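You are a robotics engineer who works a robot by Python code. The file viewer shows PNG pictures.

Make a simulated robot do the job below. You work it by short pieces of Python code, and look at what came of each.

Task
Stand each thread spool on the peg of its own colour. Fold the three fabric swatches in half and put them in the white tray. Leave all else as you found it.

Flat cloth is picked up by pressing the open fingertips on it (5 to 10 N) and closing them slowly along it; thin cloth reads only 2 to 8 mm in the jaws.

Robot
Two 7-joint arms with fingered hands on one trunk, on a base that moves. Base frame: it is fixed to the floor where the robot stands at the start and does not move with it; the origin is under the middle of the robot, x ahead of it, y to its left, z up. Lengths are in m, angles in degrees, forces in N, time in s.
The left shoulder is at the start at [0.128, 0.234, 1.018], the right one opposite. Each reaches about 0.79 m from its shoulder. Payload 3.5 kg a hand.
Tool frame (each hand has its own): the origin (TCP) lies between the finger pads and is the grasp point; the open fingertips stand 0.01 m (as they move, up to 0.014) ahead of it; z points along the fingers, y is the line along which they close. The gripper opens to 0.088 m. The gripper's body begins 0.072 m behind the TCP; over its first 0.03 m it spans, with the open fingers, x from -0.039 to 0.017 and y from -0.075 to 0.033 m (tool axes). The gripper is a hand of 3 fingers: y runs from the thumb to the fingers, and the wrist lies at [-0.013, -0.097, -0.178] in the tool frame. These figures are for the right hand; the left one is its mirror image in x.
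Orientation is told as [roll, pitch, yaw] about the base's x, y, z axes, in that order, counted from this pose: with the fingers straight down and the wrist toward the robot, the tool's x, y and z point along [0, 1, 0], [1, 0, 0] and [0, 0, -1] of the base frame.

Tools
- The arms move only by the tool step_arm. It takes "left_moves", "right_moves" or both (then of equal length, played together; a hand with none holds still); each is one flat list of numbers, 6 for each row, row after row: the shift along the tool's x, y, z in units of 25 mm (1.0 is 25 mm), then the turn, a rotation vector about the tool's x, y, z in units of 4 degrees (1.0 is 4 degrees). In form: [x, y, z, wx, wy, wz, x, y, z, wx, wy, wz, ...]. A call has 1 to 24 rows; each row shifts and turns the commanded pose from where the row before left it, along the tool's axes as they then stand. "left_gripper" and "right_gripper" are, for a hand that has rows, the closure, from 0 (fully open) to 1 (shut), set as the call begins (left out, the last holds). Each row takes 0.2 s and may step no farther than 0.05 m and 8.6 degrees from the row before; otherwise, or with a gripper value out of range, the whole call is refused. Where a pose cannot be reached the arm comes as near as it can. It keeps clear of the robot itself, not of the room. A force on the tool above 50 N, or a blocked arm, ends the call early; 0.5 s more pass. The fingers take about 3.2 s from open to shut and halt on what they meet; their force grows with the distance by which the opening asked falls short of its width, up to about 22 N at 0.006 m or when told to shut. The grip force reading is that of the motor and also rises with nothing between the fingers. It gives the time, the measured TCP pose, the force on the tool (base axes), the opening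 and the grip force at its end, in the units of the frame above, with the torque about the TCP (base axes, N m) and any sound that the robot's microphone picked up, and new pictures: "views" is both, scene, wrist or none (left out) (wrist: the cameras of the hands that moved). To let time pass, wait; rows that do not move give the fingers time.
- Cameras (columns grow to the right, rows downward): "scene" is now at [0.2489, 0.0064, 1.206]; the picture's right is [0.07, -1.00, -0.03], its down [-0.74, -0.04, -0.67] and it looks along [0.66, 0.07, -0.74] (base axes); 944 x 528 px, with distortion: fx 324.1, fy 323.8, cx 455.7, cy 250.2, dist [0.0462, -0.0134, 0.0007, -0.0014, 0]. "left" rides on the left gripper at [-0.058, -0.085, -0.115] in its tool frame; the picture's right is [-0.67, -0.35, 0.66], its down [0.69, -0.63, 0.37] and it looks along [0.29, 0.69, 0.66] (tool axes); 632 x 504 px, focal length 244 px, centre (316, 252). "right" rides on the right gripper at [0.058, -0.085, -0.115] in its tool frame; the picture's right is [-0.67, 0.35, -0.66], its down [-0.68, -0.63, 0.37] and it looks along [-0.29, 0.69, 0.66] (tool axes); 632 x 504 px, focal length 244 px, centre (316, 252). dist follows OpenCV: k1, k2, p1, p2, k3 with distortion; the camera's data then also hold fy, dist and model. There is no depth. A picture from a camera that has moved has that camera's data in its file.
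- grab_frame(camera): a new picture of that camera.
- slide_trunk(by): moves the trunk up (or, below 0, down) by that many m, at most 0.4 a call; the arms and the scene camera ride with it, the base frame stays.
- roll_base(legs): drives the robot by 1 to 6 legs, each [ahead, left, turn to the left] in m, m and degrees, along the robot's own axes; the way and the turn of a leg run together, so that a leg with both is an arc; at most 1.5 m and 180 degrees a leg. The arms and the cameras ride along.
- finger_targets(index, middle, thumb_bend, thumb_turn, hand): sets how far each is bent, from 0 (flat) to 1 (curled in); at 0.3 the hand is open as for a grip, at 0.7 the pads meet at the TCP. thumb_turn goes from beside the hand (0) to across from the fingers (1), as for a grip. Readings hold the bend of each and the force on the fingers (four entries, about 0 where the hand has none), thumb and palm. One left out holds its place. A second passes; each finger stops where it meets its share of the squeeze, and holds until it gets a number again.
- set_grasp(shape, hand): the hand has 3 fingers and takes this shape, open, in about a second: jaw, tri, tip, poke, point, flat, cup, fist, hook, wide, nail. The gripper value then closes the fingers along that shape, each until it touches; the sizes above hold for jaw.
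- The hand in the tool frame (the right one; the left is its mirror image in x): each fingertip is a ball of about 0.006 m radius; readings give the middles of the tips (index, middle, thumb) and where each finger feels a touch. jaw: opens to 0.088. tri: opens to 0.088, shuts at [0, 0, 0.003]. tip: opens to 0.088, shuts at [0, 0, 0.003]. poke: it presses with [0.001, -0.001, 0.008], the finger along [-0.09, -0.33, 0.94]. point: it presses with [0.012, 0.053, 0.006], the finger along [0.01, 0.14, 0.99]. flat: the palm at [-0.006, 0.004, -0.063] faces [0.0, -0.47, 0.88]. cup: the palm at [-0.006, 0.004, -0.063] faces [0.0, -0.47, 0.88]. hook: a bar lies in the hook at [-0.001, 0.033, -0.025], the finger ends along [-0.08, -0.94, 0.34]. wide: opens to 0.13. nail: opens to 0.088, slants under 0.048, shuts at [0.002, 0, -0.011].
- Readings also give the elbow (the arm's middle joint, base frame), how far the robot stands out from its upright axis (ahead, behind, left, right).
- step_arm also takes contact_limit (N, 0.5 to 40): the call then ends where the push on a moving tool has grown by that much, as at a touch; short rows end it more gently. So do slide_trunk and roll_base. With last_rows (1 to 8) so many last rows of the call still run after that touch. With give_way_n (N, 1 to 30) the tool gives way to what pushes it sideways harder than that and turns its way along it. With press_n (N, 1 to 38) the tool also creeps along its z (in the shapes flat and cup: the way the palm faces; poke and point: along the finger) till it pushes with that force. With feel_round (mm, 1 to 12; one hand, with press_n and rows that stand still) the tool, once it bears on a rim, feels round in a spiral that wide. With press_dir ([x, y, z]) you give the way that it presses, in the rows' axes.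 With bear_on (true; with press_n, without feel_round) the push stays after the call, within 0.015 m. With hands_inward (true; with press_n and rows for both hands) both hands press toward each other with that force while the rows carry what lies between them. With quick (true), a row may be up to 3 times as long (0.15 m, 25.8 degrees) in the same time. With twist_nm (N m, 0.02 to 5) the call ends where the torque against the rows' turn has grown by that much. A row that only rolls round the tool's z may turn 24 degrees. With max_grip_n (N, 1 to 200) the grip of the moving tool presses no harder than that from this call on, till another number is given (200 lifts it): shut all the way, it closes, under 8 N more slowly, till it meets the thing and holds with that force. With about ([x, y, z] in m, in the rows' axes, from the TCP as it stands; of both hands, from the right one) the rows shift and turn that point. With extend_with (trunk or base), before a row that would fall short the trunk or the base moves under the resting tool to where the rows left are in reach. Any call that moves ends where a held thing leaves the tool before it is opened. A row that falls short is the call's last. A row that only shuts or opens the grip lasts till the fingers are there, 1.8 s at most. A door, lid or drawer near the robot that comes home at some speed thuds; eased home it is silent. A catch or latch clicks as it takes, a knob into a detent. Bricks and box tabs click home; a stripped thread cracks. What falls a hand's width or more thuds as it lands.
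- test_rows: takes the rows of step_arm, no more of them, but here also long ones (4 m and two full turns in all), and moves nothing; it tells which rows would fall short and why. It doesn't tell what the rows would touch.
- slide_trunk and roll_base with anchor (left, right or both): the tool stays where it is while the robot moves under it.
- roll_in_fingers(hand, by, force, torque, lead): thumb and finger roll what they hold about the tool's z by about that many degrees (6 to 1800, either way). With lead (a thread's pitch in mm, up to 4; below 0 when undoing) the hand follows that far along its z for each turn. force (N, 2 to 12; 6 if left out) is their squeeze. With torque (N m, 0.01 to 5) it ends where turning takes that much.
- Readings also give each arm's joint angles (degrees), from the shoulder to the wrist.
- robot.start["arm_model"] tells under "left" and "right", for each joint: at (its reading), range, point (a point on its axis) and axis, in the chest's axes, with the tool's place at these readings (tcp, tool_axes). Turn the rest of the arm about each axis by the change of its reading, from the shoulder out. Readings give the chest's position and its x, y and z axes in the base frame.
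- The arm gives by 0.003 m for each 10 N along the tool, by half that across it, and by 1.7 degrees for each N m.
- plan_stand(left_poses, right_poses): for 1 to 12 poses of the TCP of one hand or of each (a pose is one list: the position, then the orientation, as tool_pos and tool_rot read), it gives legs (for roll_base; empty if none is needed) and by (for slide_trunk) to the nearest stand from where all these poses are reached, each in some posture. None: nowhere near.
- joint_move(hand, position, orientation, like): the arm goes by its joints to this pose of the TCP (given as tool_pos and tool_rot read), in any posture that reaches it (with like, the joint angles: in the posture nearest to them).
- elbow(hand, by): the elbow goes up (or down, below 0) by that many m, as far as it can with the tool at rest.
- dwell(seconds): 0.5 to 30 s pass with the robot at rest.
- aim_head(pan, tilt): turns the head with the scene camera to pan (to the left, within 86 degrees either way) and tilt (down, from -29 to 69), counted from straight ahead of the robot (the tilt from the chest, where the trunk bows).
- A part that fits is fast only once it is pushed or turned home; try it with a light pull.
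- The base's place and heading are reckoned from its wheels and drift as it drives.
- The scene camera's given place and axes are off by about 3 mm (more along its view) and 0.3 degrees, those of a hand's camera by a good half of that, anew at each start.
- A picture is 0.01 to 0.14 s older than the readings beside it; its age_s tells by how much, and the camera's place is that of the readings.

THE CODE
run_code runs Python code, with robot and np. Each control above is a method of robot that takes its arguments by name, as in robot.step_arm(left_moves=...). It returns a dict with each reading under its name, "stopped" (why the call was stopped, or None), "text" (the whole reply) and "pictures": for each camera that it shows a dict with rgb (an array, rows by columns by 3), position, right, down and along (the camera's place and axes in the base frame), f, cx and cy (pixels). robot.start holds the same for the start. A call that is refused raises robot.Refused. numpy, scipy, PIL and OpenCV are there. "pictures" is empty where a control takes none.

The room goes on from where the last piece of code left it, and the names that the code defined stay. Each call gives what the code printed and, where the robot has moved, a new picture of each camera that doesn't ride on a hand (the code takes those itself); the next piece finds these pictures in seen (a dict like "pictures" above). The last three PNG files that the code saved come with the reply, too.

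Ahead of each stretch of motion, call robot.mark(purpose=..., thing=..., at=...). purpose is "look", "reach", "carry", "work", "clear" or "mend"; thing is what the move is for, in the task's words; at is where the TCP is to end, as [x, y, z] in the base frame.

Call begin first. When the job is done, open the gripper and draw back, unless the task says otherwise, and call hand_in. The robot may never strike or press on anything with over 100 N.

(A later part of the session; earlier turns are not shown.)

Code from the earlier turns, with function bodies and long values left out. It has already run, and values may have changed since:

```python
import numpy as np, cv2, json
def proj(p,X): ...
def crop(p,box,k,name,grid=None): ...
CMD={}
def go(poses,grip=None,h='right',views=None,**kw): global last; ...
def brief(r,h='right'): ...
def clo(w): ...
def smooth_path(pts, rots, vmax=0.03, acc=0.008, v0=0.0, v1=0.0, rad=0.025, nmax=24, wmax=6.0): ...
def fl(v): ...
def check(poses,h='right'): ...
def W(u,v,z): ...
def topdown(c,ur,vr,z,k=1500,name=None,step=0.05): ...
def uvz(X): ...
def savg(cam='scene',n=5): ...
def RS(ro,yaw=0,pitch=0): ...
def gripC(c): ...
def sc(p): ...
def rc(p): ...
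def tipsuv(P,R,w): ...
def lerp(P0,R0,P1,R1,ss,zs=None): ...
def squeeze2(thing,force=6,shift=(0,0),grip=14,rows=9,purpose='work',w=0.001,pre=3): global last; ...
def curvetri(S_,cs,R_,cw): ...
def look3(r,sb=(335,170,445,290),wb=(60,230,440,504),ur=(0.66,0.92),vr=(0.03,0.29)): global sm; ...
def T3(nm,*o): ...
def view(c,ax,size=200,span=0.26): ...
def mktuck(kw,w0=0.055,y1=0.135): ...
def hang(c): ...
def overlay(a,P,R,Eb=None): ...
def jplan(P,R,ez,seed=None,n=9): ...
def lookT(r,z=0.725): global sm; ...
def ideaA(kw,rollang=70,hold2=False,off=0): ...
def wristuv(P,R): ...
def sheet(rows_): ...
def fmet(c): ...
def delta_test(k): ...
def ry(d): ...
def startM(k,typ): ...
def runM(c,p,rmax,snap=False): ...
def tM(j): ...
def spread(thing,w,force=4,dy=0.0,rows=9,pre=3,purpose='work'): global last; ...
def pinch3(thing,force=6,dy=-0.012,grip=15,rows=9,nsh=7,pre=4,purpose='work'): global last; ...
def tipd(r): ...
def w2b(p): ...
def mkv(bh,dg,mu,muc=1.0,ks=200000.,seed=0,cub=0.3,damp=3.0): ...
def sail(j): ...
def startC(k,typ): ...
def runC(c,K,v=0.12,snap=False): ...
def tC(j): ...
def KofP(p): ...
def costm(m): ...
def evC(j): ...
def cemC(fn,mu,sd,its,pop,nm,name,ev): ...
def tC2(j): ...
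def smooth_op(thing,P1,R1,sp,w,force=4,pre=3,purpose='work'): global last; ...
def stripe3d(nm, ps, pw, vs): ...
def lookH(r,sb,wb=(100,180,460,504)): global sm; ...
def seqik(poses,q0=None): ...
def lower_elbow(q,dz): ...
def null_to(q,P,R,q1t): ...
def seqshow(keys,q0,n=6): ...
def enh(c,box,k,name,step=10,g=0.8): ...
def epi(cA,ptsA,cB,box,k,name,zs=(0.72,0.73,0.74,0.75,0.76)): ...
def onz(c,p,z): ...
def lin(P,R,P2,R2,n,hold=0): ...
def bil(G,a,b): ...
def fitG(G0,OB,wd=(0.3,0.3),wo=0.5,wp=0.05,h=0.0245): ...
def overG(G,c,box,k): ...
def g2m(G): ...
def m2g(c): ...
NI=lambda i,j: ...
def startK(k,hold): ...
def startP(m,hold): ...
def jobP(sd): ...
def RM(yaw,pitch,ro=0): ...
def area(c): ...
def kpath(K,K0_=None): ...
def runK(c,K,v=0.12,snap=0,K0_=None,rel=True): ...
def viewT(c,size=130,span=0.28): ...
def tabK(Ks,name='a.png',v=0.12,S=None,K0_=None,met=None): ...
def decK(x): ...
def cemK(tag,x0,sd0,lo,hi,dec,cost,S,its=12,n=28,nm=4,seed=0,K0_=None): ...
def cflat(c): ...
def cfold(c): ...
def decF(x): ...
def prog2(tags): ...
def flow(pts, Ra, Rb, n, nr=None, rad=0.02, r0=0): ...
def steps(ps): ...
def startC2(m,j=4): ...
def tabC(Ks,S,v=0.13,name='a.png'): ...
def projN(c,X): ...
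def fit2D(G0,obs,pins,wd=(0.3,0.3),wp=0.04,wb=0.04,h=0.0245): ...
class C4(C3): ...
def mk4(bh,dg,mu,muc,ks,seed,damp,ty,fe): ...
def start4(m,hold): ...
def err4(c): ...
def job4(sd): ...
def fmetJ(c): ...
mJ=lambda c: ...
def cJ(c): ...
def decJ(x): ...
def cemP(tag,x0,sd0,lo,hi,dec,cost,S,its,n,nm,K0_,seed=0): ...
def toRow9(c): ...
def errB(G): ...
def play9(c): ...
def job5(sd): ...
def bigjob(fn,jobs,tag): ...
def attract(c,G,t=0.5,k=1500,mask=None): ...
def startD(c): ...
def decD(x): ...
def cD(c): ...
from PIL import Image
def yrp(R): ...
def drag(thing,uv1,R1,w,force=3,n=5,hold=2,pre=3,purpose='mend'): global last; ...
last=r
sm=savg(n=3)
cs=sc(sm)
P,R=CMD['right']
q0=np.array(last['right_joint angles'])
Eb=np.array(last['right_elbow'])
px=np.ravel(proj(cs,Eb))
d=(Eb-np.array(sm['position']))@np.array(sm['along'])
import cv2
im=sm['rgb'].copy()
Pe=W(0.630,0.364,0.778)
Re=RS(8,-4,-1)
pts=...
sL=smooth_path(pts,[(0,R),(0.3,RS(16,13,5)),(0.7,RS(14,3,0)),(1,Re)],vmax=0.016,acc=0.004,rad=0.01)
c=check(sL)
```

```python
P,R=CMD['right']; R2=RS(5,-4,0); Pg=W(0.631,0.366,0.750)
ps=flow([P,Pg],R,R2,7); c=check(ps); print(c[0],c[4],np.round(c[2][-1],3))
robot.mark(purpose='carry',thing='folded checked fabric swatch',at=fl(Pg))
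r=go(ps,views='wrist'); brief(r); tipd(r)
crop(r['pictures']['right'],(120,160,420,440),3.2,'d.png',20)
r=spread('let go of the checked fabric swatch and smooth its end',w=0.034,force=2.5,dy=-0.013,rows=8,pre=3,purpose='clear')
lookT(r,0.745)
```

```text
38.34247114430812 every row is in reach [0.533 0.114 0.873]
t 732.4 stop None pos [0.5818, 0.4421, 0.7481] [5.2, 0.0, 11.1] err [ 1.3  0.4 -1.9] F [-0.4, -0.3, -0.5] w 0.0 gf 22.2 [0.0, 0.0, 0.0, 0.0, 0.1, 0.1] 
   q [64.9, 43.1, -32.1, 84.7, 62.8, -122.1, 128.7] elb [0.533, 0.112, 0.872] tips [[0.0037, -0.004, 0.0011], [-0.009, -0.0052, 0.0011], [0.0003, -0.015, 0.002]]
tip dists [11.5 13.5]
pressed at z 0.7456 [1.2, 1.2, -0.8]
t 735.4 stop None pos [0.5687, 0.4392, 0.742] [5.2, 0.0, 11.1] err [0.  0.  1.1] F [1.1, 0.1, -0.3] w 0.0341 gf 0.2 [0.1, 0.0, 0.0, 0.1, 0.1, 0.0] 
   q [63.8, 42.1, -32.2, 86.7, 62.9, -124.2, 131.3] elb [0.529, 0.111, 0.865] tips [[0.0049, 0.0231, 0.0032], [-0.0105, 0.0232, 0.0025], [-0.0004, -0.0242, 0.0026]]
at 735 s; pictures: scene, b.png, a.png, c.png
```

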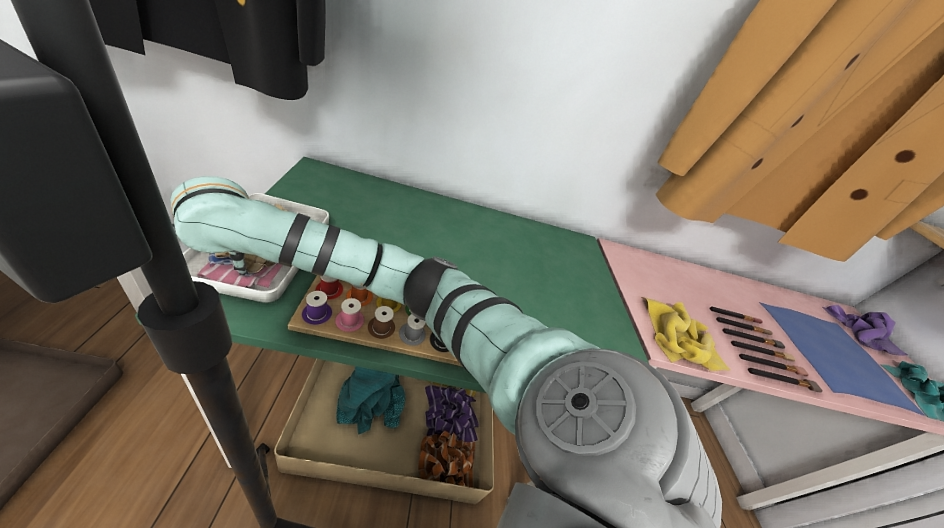

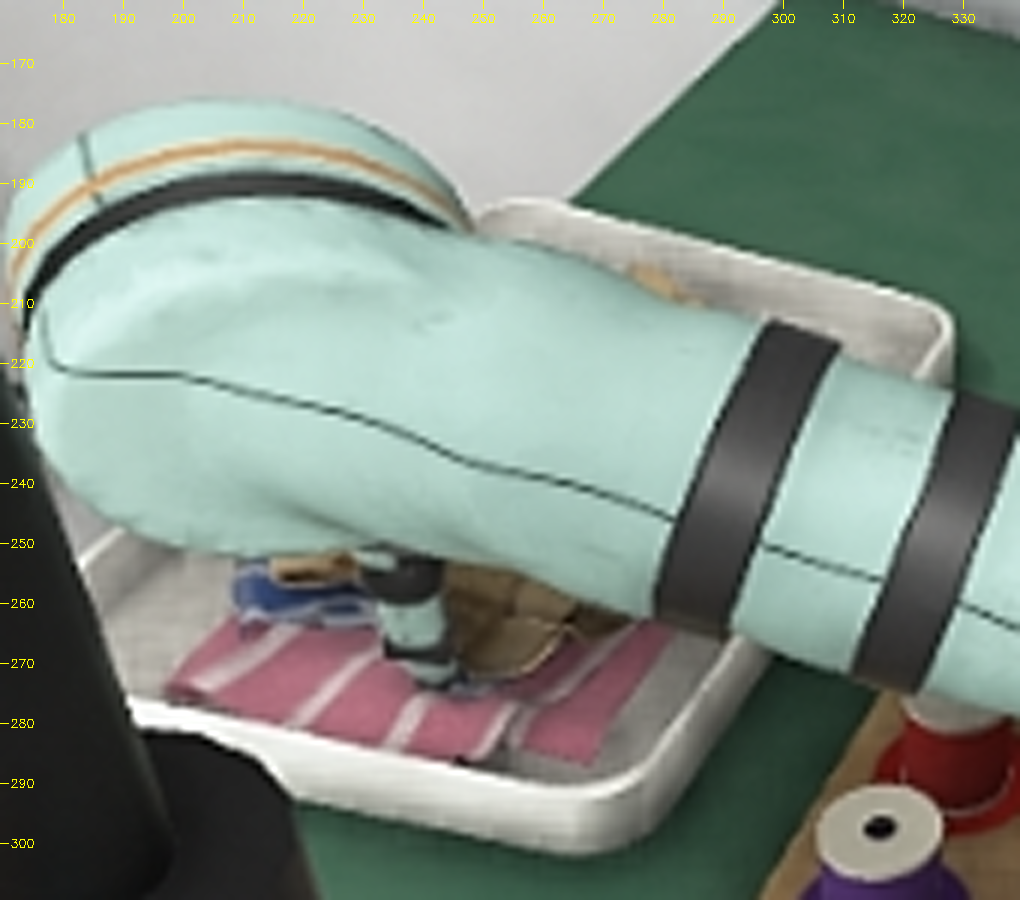

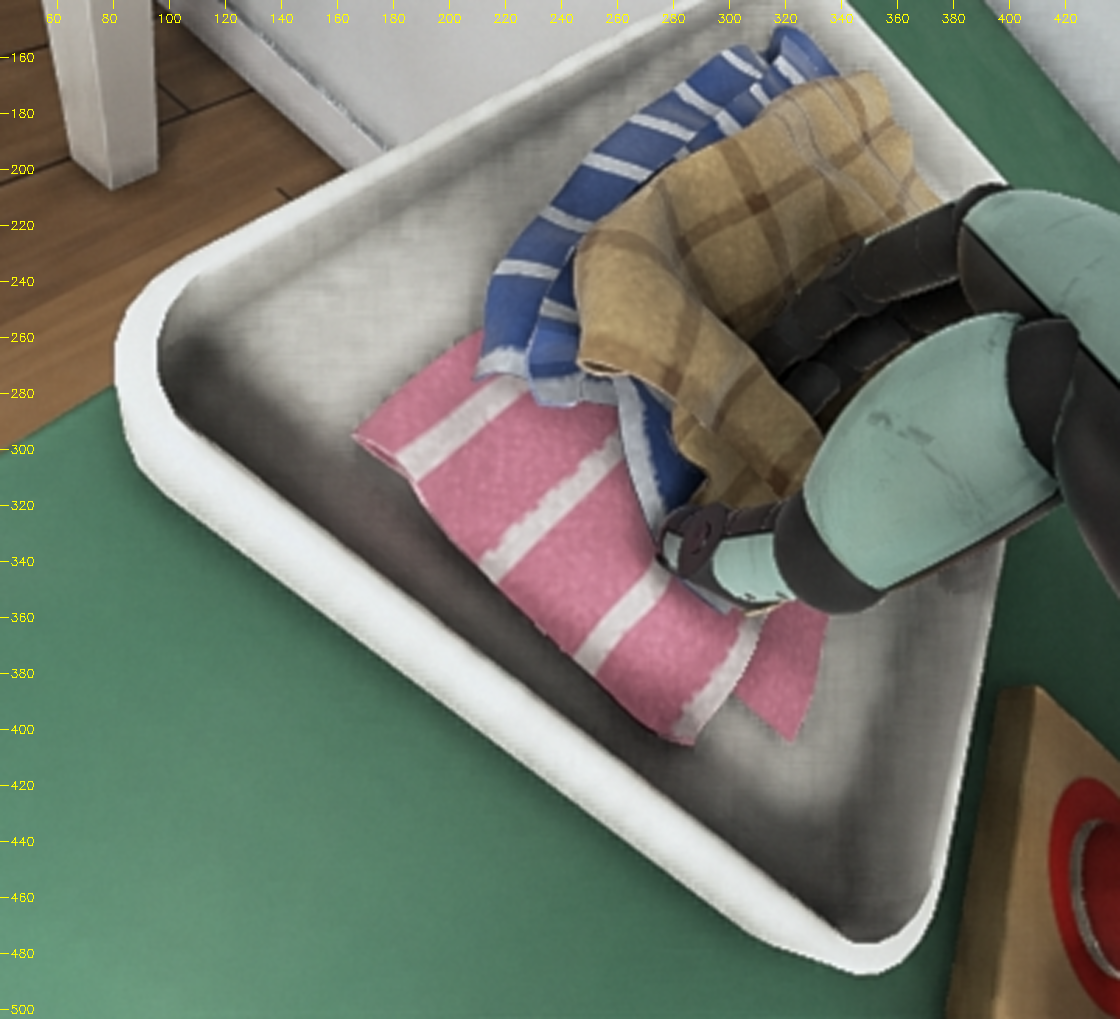

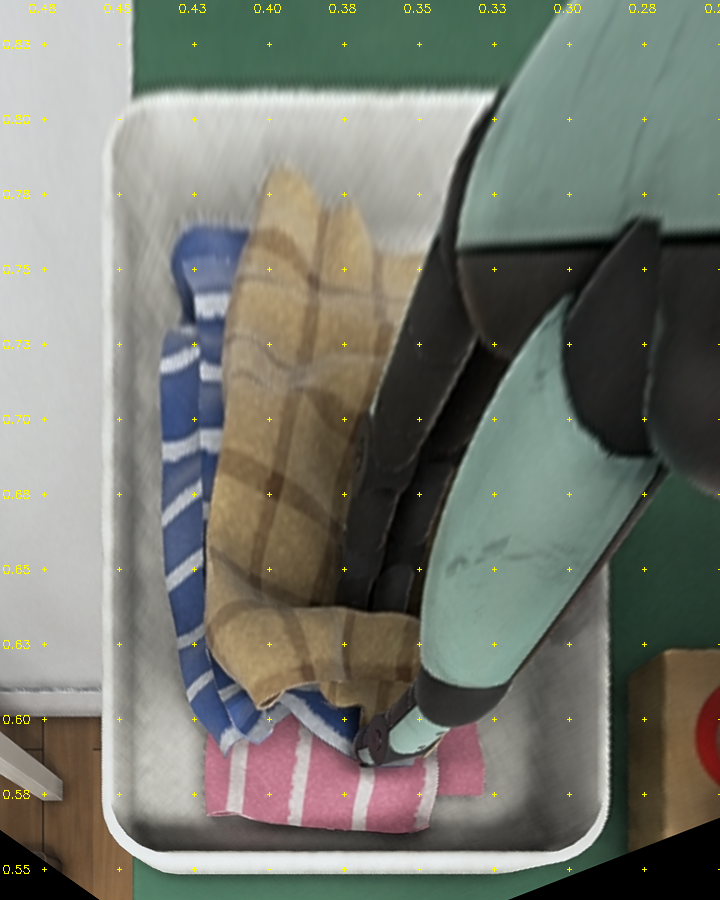

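```python
P,R=CMD['right']; Ph=W(0.675,0.335,0.875); Rb=RS(12,-4,0)
P1=W(0.622,0.366,0.785)
ps=flow([P,P1,Ph],R,Rb,14,rad=0.015,r0=4); c=check(ps); print(c[0],c[4],np.round(c[2][:,2].min(),3))
robot.mark(purpose='clear',thing='checked fabric swatch in the white tray',at=fl(Ph))
r=go(ps,views='both'); brief(r)
pw=r['pictures']['right']; sm=savg(n=3)
crop(sm,(170,160,340,310),6,'b.png',10); crop(pw,(0,180,340,504),3,'a.png',20)
topdown(rc(pw),(0.54,0.84),(0.25,0.49),0.745,3000,'c.png',step=0.025)
```

```text
30.706377444212904 every row is in reach 0.867
t 738.4 stop None pos [0.6274, 0.4161, 0.8761] [11.7, 0.0, 11.3] err [-0.6 -0.4  1.1] F [-0.9, 1.2, -1.8] w 0.0341 gf 0.1 [0.0, 0.0, 0.0, 0.0, 0.0, 0.0] 
   q [67.8, 51.9, -18.1, 92.2, 76.7, -133.1, 127.5] elb [0.564, 0.093, 0.915] tips [[0.0049, 0.0231, 0.0032], [-0.0105, 0.0232, 0.0025], [-0.0004, -0.0242, 0.0026]]
at 738 s; pictures: scene, b.png, a.png, c.png
```

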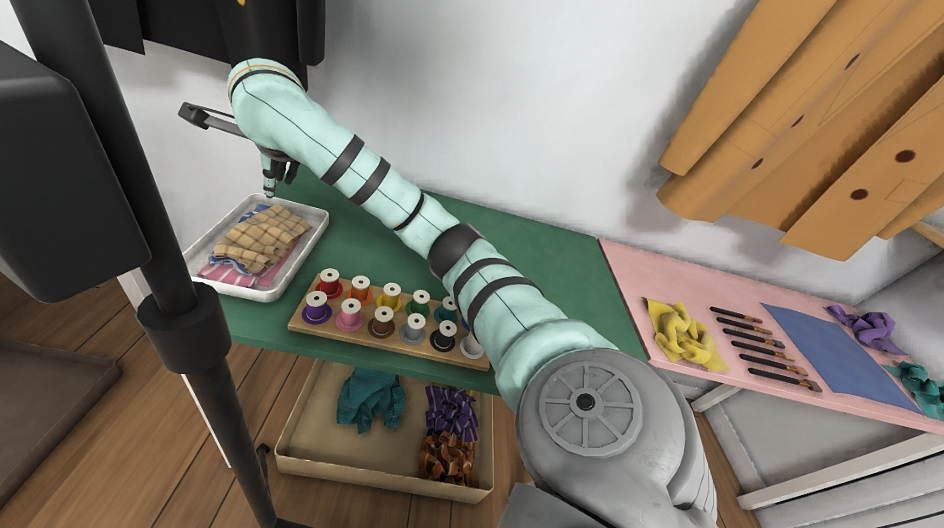

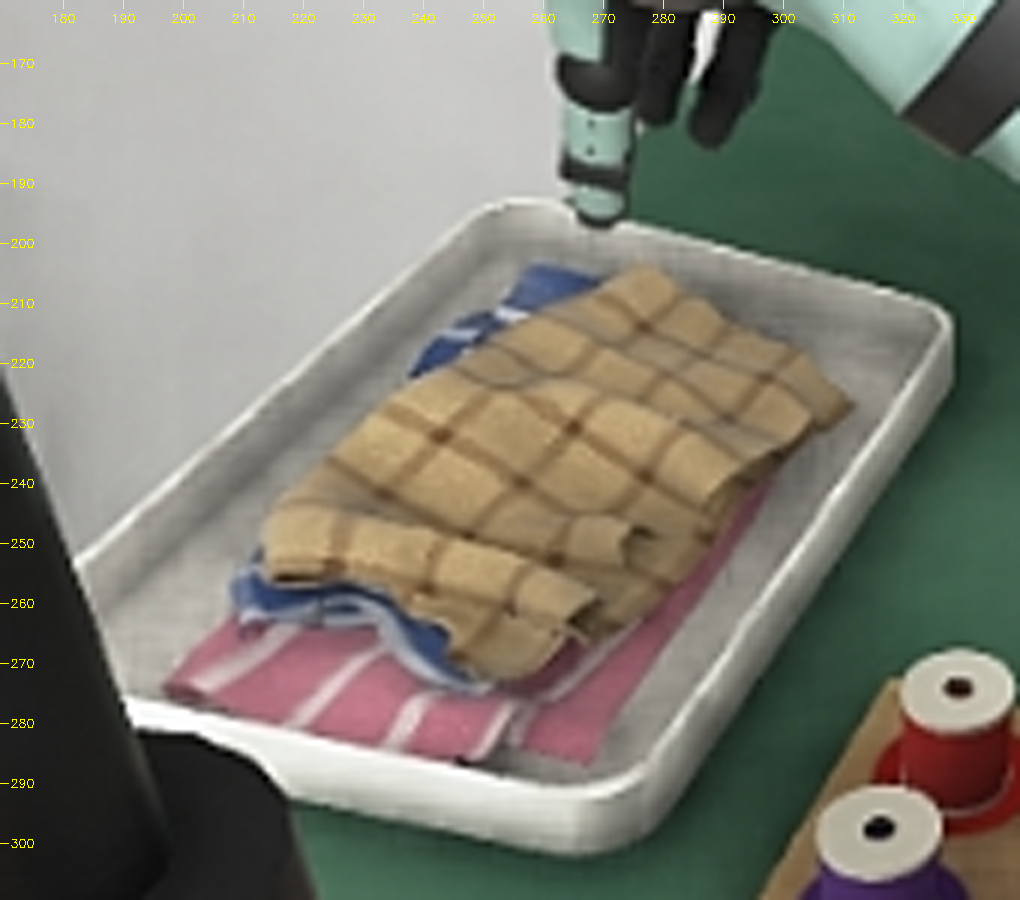

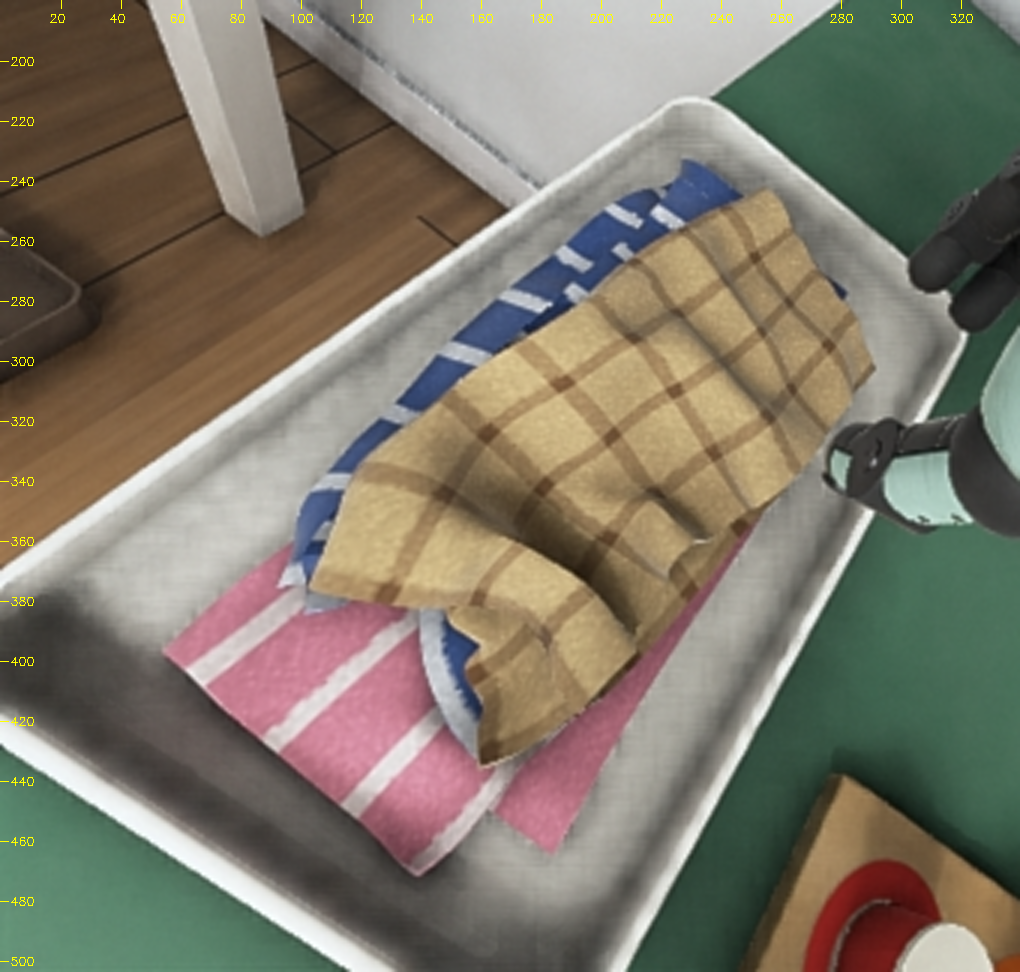

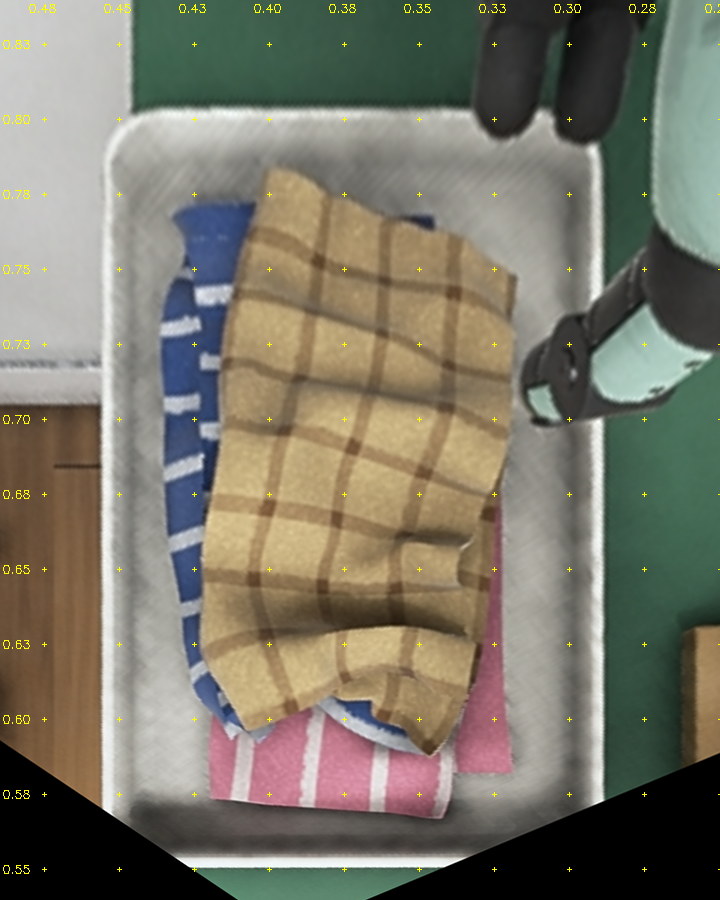

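```python
cw=rc(pw); cs=sc(sm)
T3('r3c3',(cw,(162,324)),(cs,(243,232)))
T3('r3c2',(cw,(181,341)),(cs,(256.5,240)))
T3('r2c3',(cw,(148,344)),(cs,(233.5,242)))
T3('r4c2',(cw,(204,325)),(cs,(265,230.5)))
T3('r7c3',(cw,(251,265)),(cs,(277,214)))
T3('r7c1',(cw,(276,295)),(cs,(297.5,222.5)))
T3('far corner',(cw,(291,302)),(cs,(311.5,227)))
T3('near corner bottom',(cw,(161,434)),(cs,(250,273)))
T3('near corner top',(cw,(195,414)),(cs,(266,265)))
T3('top r0c1',(cw,(180,392)),(cs,(255,261)))
T3('top r0c2',(cw,(159,380)),(cs,(240.5,257)))
T3('top r0c3',(cw,(129,378)),(cs,(224,254)))
T3('near spine',(cw,(103,376)),(cs,(214.5,254)))
enh(pw,(90,310,260,450),6,'a.png',10); enh(sm,(195,225,300,295),9.5,'b.png',5)
```

```text
r3c3 [0.6449 0.3948 0.772 ] [10.9  5.3]
r3c2 [0.6474 0.3757 0.7565] [10.5  5.4]
r2c3 [0.6276 0.3964 0.7631] [4.2 2. ]
r4c2 [0.6666 0.37   0.7652] [10.1  5.3]
r7c3 [0.7569 0.3852 0.7385] [0.3 0.2]
r7c1 [0.7446 0.3384 0.7406] [0.4 0.3]
far corner [0.759  0.3159 0.7256] [0.9 0.5]
near corner bottom [0.5884 0.347  0.7425] [1.3 0.6]
near corner top [0.6102 0.3338 0.7446] [1.1 0.5]
top r0c1 [0.616  0.3548 0.7422] [0.4 0.2]
top r0c2 [0.613  0.375  0.7483] [1.2 0.6]
top r0c3 [0.6023 0.3924 0.7592] [2.8 1.2]
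near spine [0.596  0.4048 0.7604] [0.2 0.1]
at 738 s; pictures: a.png, b.png
```

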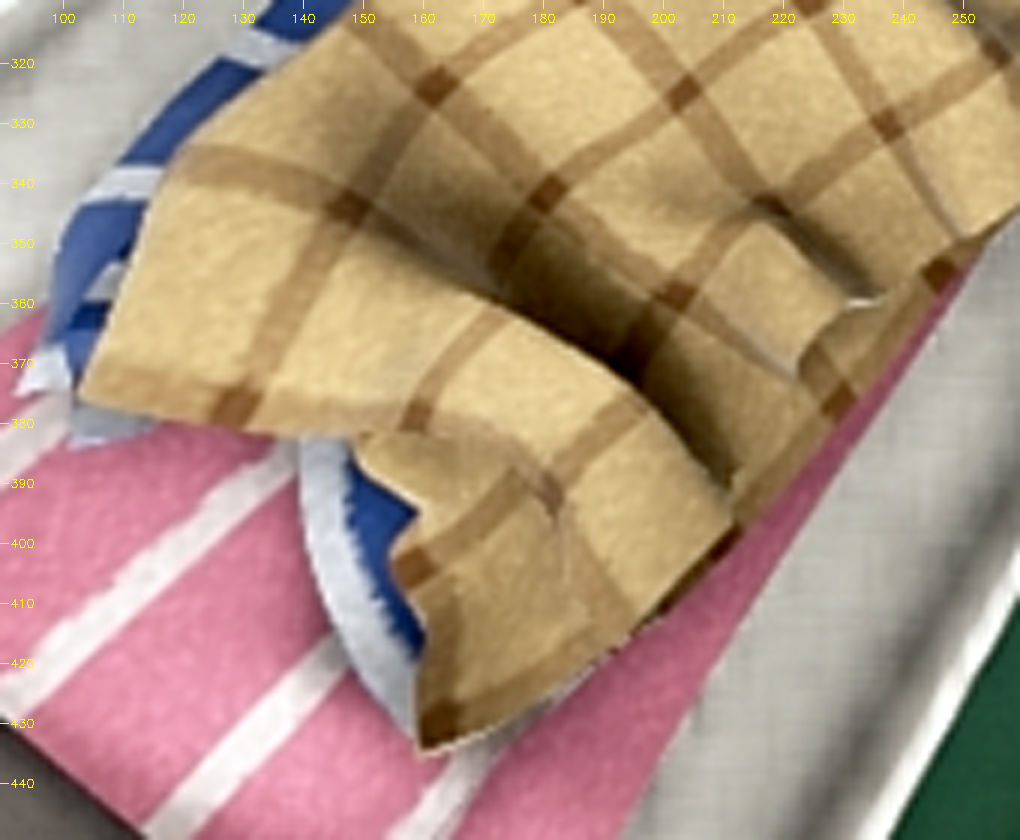

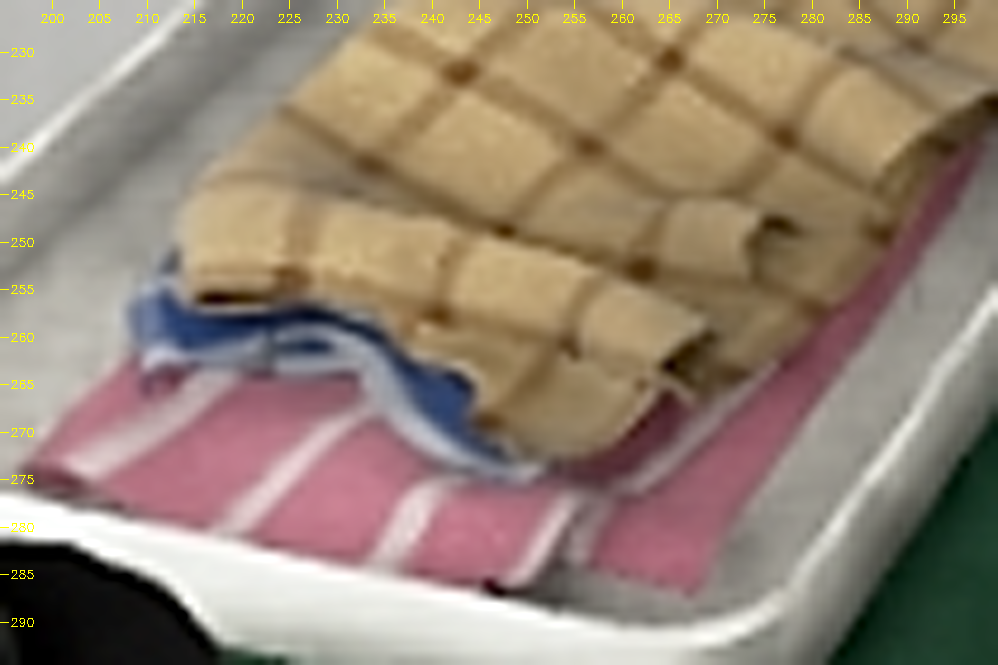

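```python
P,R=CMD['right']
for tgt,rot in (((0.74,0.10,0.97),(0,-15,0)),((0.72,0.05,0.97),(0,-25,0)),((0.72,-0.05,0.96),(0,-30,0)),((0.70,0.15,0.98),(0,-20,0))):
    ps=flow([P,W(0.70,0.27,0.94),W(*tgt)],R,RS(*rot),16,rad=0.04); c=check(ps)
    print(tgt,rot,steps(ps),round(c[0]),c[4][:60],np.round(c[2][:,2].min(),3),np.round(uvz(c[2][-1]),3),np.round(c[3][-1]))
```

```text
(0.74, 0.1, 0.97) (0, -15, 0) (np.float64(0.023), np.float64(1.2)) 20 every row is in reach 0.916 [ 0.591 -0.15   0.964] [  38.   78.   22.  105.  108. -144.  105.]
(0.72, 0.05, 0.97) (0, -25, 0) (np.float64(0.027), np.float64(1.8)) 19 every row is in reach 0.917 [ 0.575 -0.189  0.939] [  24.   75.   42.  111.  115. -145.   94.]
(0.72, -0.05, 0.96) (0, -30, 0) (np.float64(0.035), np.float64(2.1)) 13 every row is in reach 0.901 [ 0.541 -0.235  0.902] [   9.   66.   66.  113.  123. -151.   80.]
(0.7, 0.15, 0.98) (0, -20, 0) (np.float64(0.019), np.float64(1.5)) 21 every row is in reach 0.916 [ 0.599 -0.126  0.987] [  50.   81.    8.  108.  113. -143.  111.]
at 738 s; pictures: scene
```

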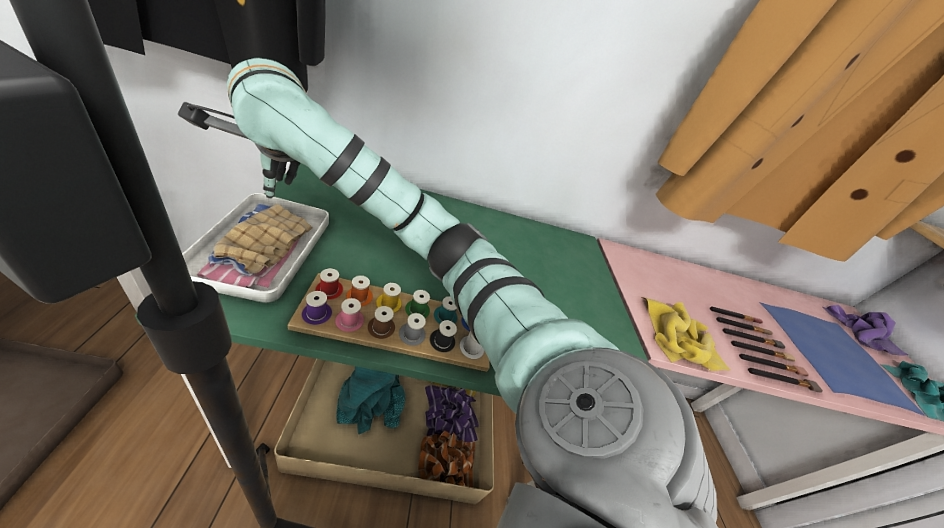

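```python
P,R=CMD['right']; Ra=RS(3,2,0); Pg=W(0.654,0.3525,0.747)
print(tipsuv(Pg,Ra,0.054))
ps=flow([P,W(0.655,0.352,0.79),Pg],R,Ra,14,nr=10,rad=0.02); c=check(ps+[(W(0.64,0.353,0.742),Ra)]); print(steps(ps),c[0],c[4],np.round(c[2][-2:],3))
if c[0]>10 and 'every' in c[4] and c[2][:,2].min()>0.856:
    robot.mark(purpose='reach',thing='near end of the checked fabric swatch',at=fl(Pg))
    r=go(ps,grip=clo(0.054),views='wrist'); brief(r)
    enh(r['pictures']['right'],(150,160,420,430),3.5,'a.png',20)
```

```text
[array([0.6867, 0.3565, 0.7443]), array([0.6867, 0.3425, 0.7435]), array([0.621 , 0.3538, 0.745 ])]
(np.float64(0.013), np.float64(1.3)) 28.709049539933062 every row is in reach [[0.532 0.116 0.874]
 [0.527 0.116 0.867]]
t 741.6 stop None pos [0.6048, 0.4315, 0.7481] [3.1, -0.2, 5.0] err [-0.2  0.3  1.1] F [-0.3, -0.6, -0.7] w 0.0538 gf 0.1 [0.0, 0.1, 0.0, 0.0, 0.0, 0.0] 
   q [65.5, 42.6, -30.5, 80.7, 63.7, -126.6, 132.0] elb [0.531, 0.115, 0.874] tips [[0.0051, 0.0333, 0.0031], [-0.0101, 0.0328, 0.0023], [-0.0003, -0.0344, 0.0026]]
at 742 s; pictures: scene, a.png
```

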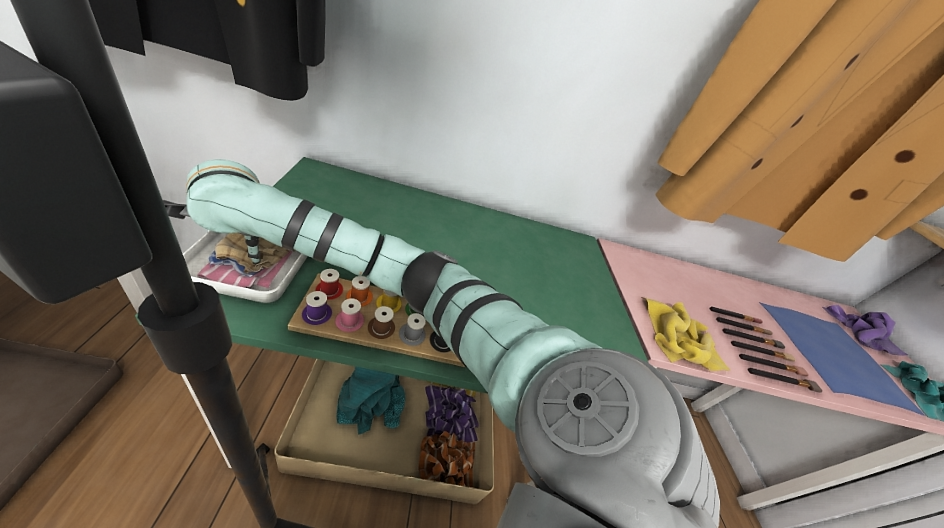

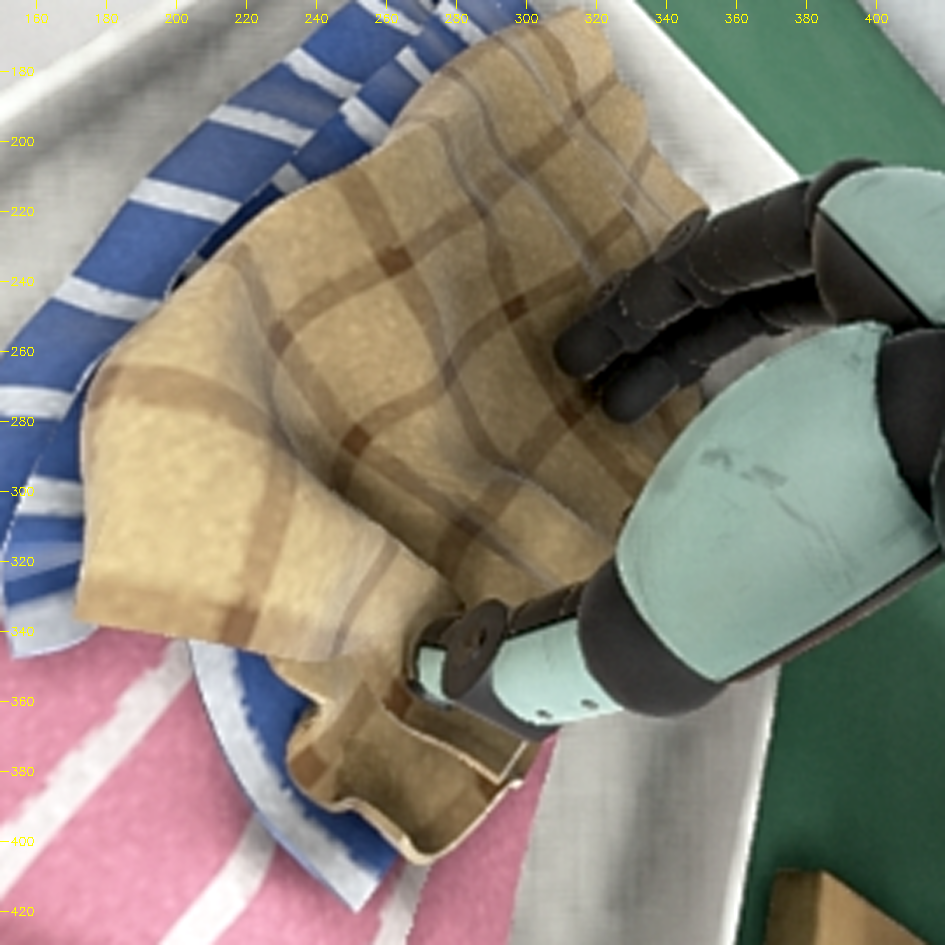

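```python
P,R=CMD['right']
r=go([(W(0.654,0.3525,0.744),R),(W(0.654,0.3525,0.742),R)]); print(r['right_contact_force'])
r=spread('smooth the near end of the checked fabric swatch',w=0.082,force=3,dy=-0.014,rows=8,pre=3,purpose='work')
enh(r['pictures']['right'],(150,160,420,450),3.3,'a.png',20)
topdown(rc(r['pictures']['right']),(0.54,0.84),(0.25,0.49),0.742,3000,'c.png',step=0.025)
```

```text
[0.4, 0.8, -0.6]
pressed at z 0.7402 [0.3, -0.8, 0.5]
t 745.7 stop None pos [0.5912, 0.4305, 0.7384] [3.1, -0.6, 5.0] err [0.  0.  1.3] F [1.2, 1.2, 3.1] w 0.0756 gf 0.9 [0.0, 0.1, 0.1, 0.0, 0.0, 0.0] 
   q [64.3, 41.2, -31.0, 82.1, 62.9, -128.0, 134.3] elb [0.526, 0.115, 0.866] tips [[0.0045, 0.0402, 0.0035], [-0.0107, 0.0452, 0.0033], [0.0008, -0.043, 0.0038]]
at 746 s; pictures: scene, a.png, c.png
```

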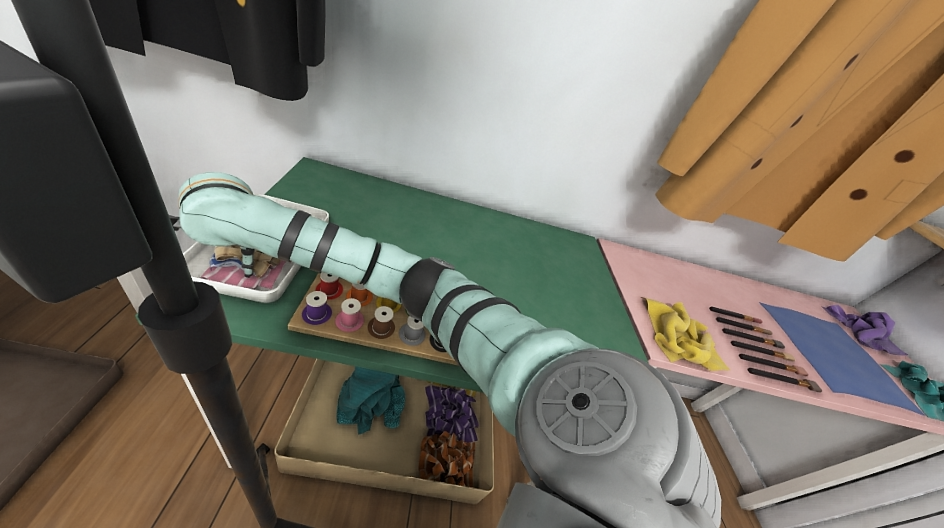

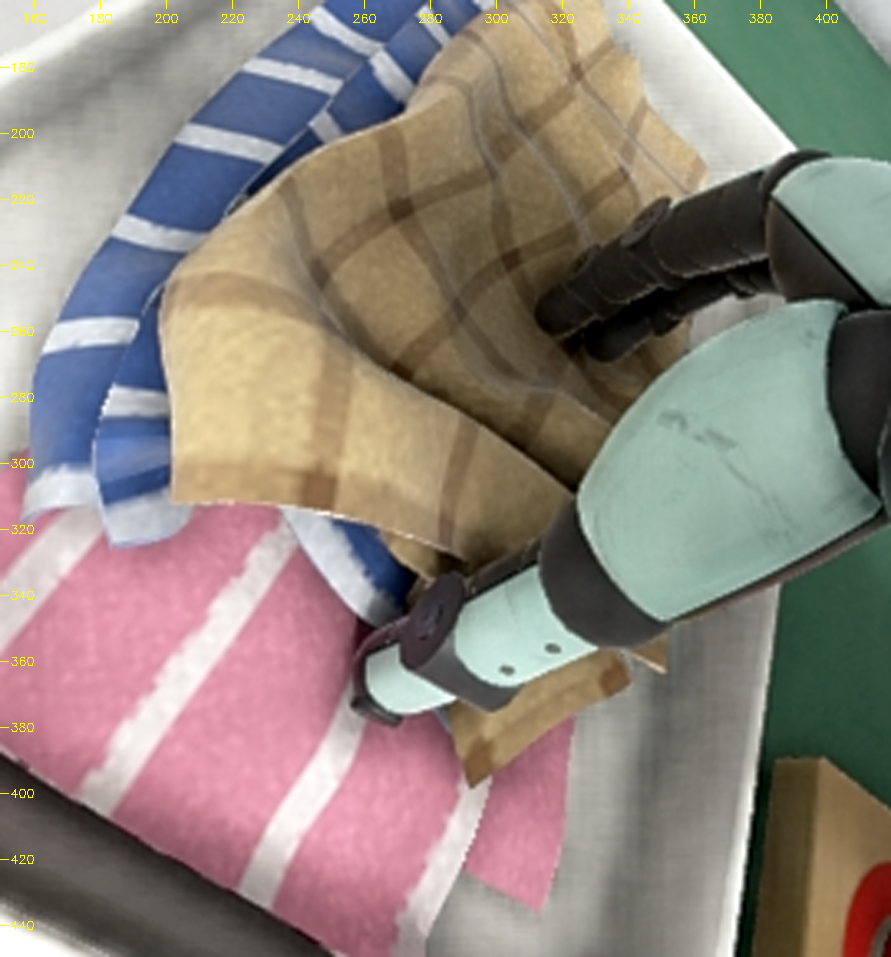

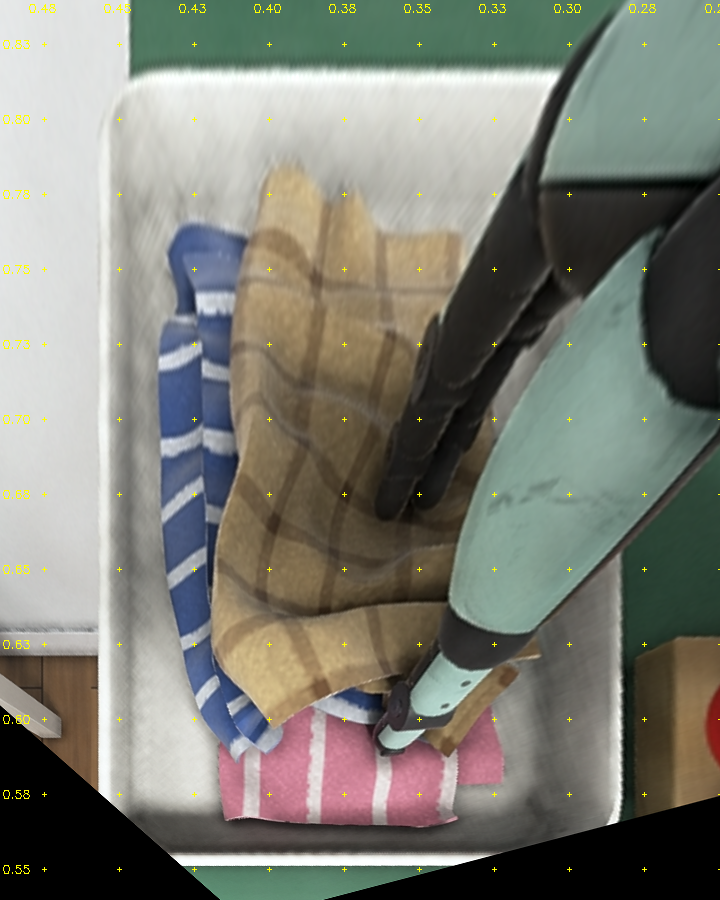

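```python
P,R=CMD['right']; Ph=W(0.675,0.335,0.875); Rb=RS(12,-4,0)
P1=P.copy(); P1[2]=0.79
ps=flow([P,P1,Ph],R,Rb,14,rad=0.015,r0=4); c=check(ps); print(c[0],c[4],np.round(c[2][:,2].min(),3))
robot.mark(purpose='clear',thing='checked fabric swatch in the white tray',at=fl(Ph))
r=go(ps,views='both'); brief(r)
pw=r['pictures']['right']; sm=savg(n=3)
crop(sm,(170,160,340,310),6,'b.png',10); crop(pw,(0,180,340,504),3,'a.png',20)
topdown(rc(pw),(0.54,0.84),(0.25,0.49),0.745,3000,'c.png',step=0.025)
```

```text
26.546340603301957 every row is in reach 0.868
t 748.9 stop None pos [0.6273, 0.4159, 0.8752] [12.0, 0.1, 11.0] err [-0.7 -0.6  0.2] F [0.4, 0.3, -0.7] w 0.0804 gf 0.0 [0.1, 0.1, 0.1, 0.0, 0.0, 0.0] 
   q [67.3, 51.2, -17.2, 92.3, 76.0, -133.3, 127.4] elb [0.562, 0.094, 0.912] tips [[0.0054, 0.0473, 0.0034], [-0.0103, 0.0461, 0.003], [0.0, -0.0486, 0.0023]]
at 749 s; pictures: scene, b.png, a.png, c.png
```

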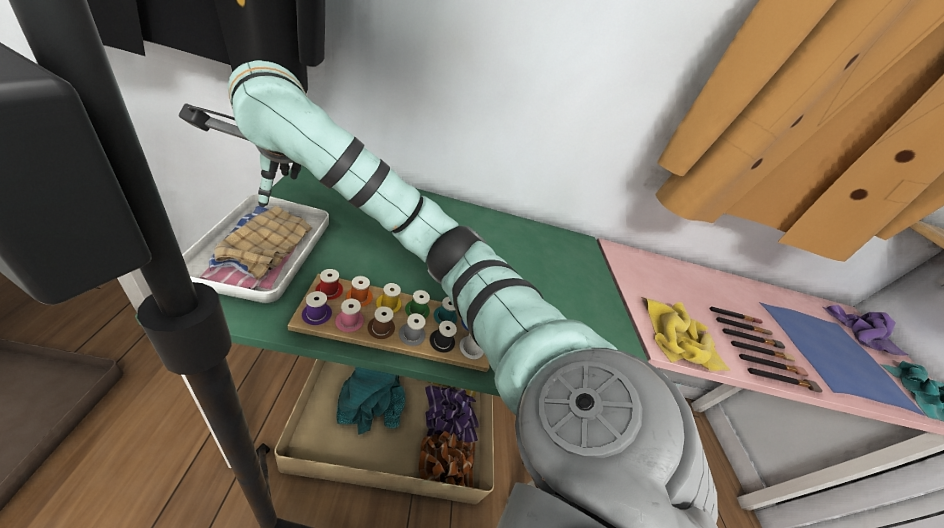

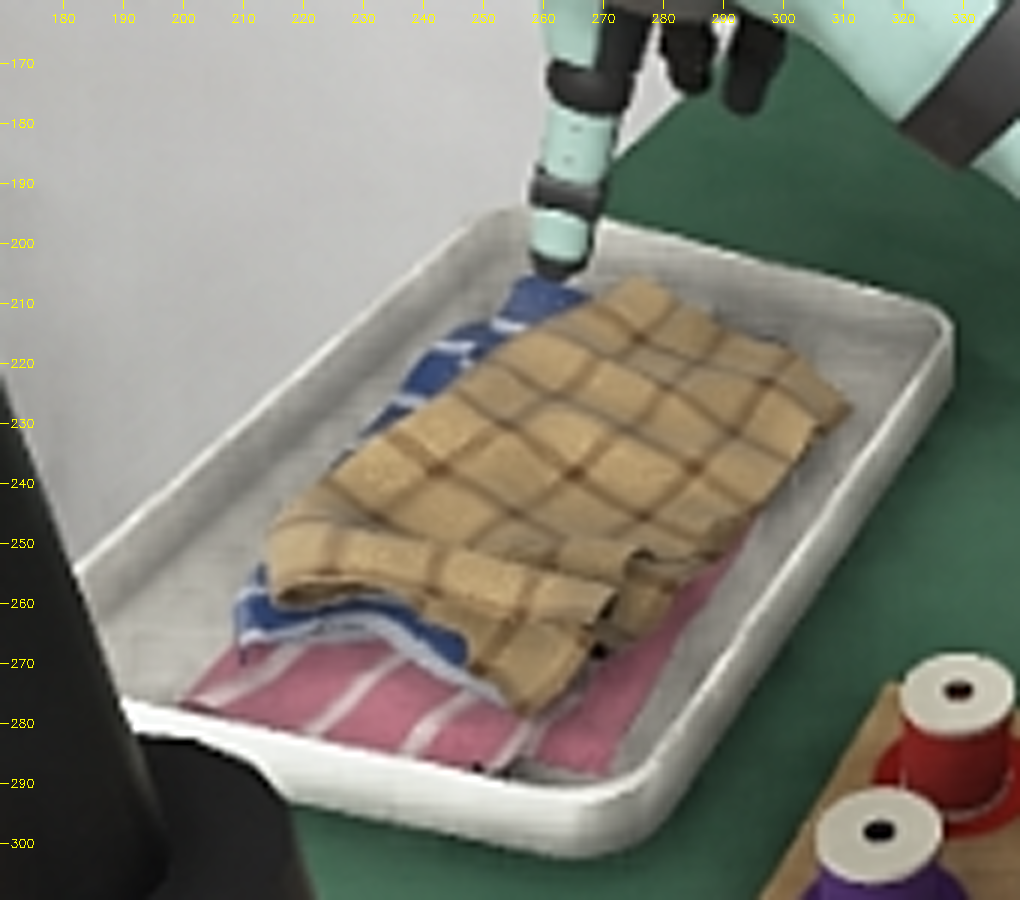

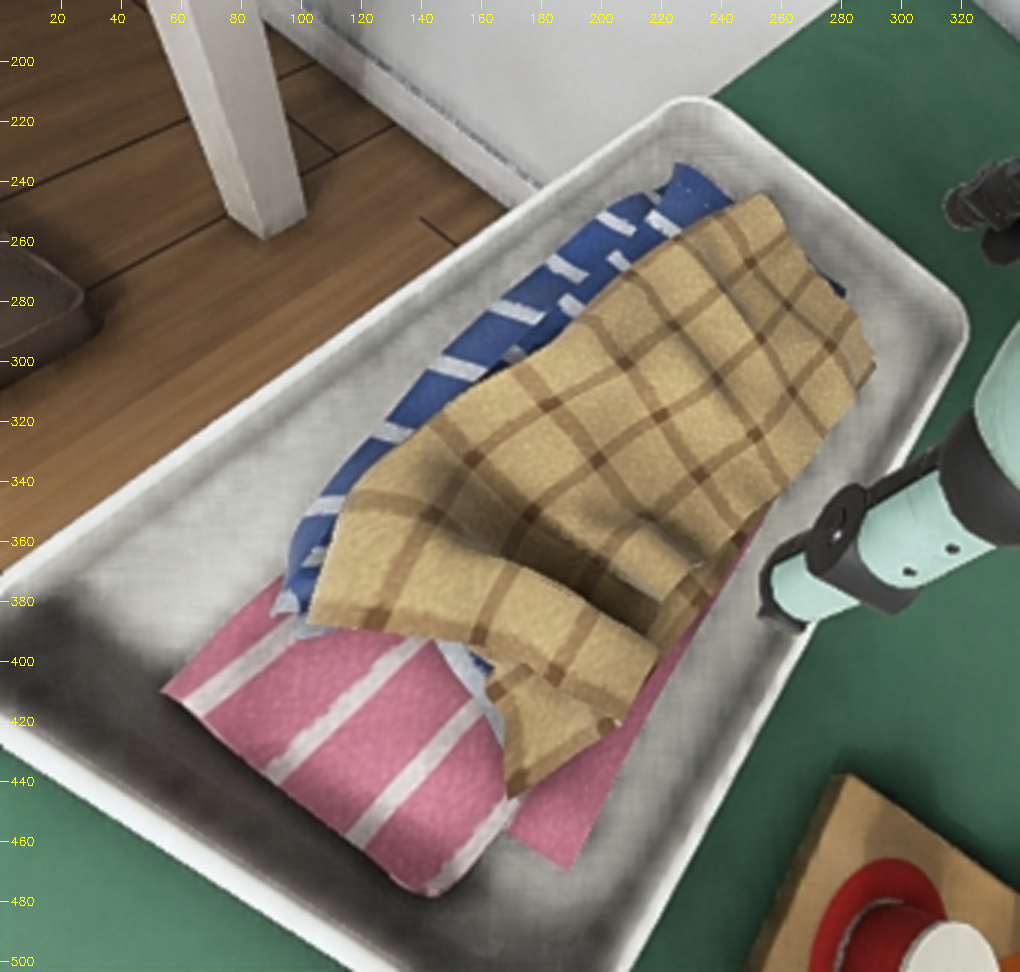

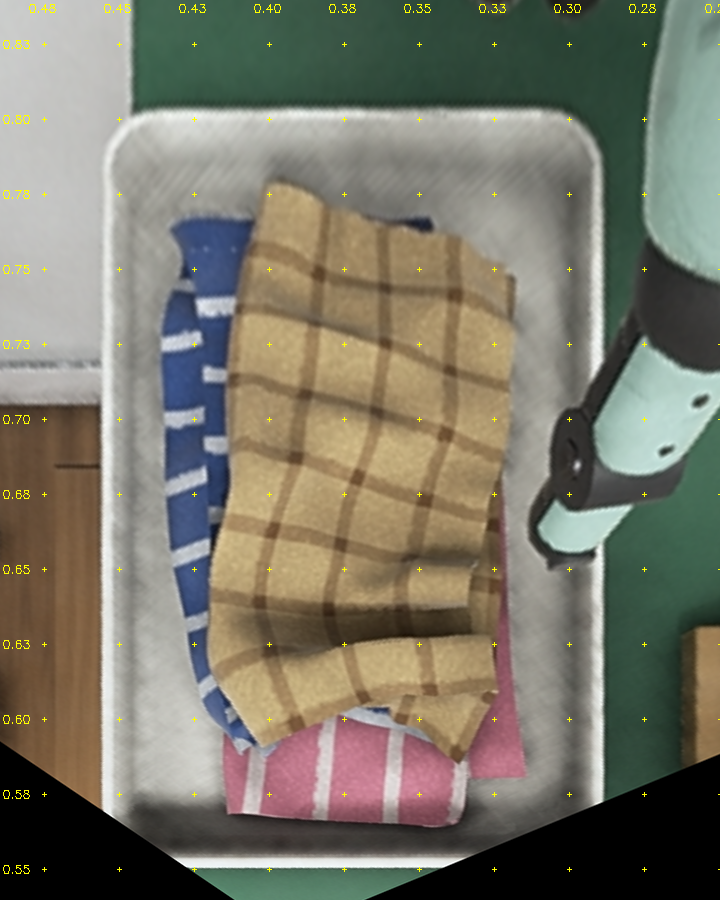

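```python
P,R=CMD['right']; Pf=W(0.72,0.10,0.97)
ps=flow([P,W(0.70,0.27,0.94),Pf],R,RS(0,-15,0),15,rad=0.04); c=check(ps); print(steps(ps),c[0],c[4],np.round(c[2][:,2].min(),3))
if c[0]>10 and 'every' in c[4] and c[2][:,2].min()>0.89:
    robot.mark(purpose='clear',thing='white tray and peg board',at=fl(Pf))
    r=go(ps,grip=0.0,views='both'); brief(r)
    pw=r['pictures']['right']; sm=savg(n=4)
    crop(sm,(270,250,510,385),4.5,'b.png',20); crop(sm,(170,170,340,310),6,'c.png',10); Image.fromarray(pw['rgb']).resize((1264,1008)).save('a.png')
```

```text
(np.float64(0.024), np.float64(1.3)) 17.592187030427823 every row is in reach 0.915
t 752.8 stop None pos [0.7005, 0.1887, 0.9697] [-0.1, -0.3, 22.0] err [-1.4 -0.2 -0.3] F [-0.2, -0.1, -0.4] w 0.0859 gf 0.2 [0.0, 0.1, 0.0, 0.1, 0.0, 0.0] 
   q [32.4, 83.3, 22.3, 109.6, 110.7, -138.9, 108.6] elb [0.604, -0.097, 0.983] tips [[0.0049, 0.0504, 0.002], [-0.0104, 0.0501, 0.0035], [0.0003, -0.049, 0.001]]
at 753 s; pictures: scene, b.png, c.png, a.png
```

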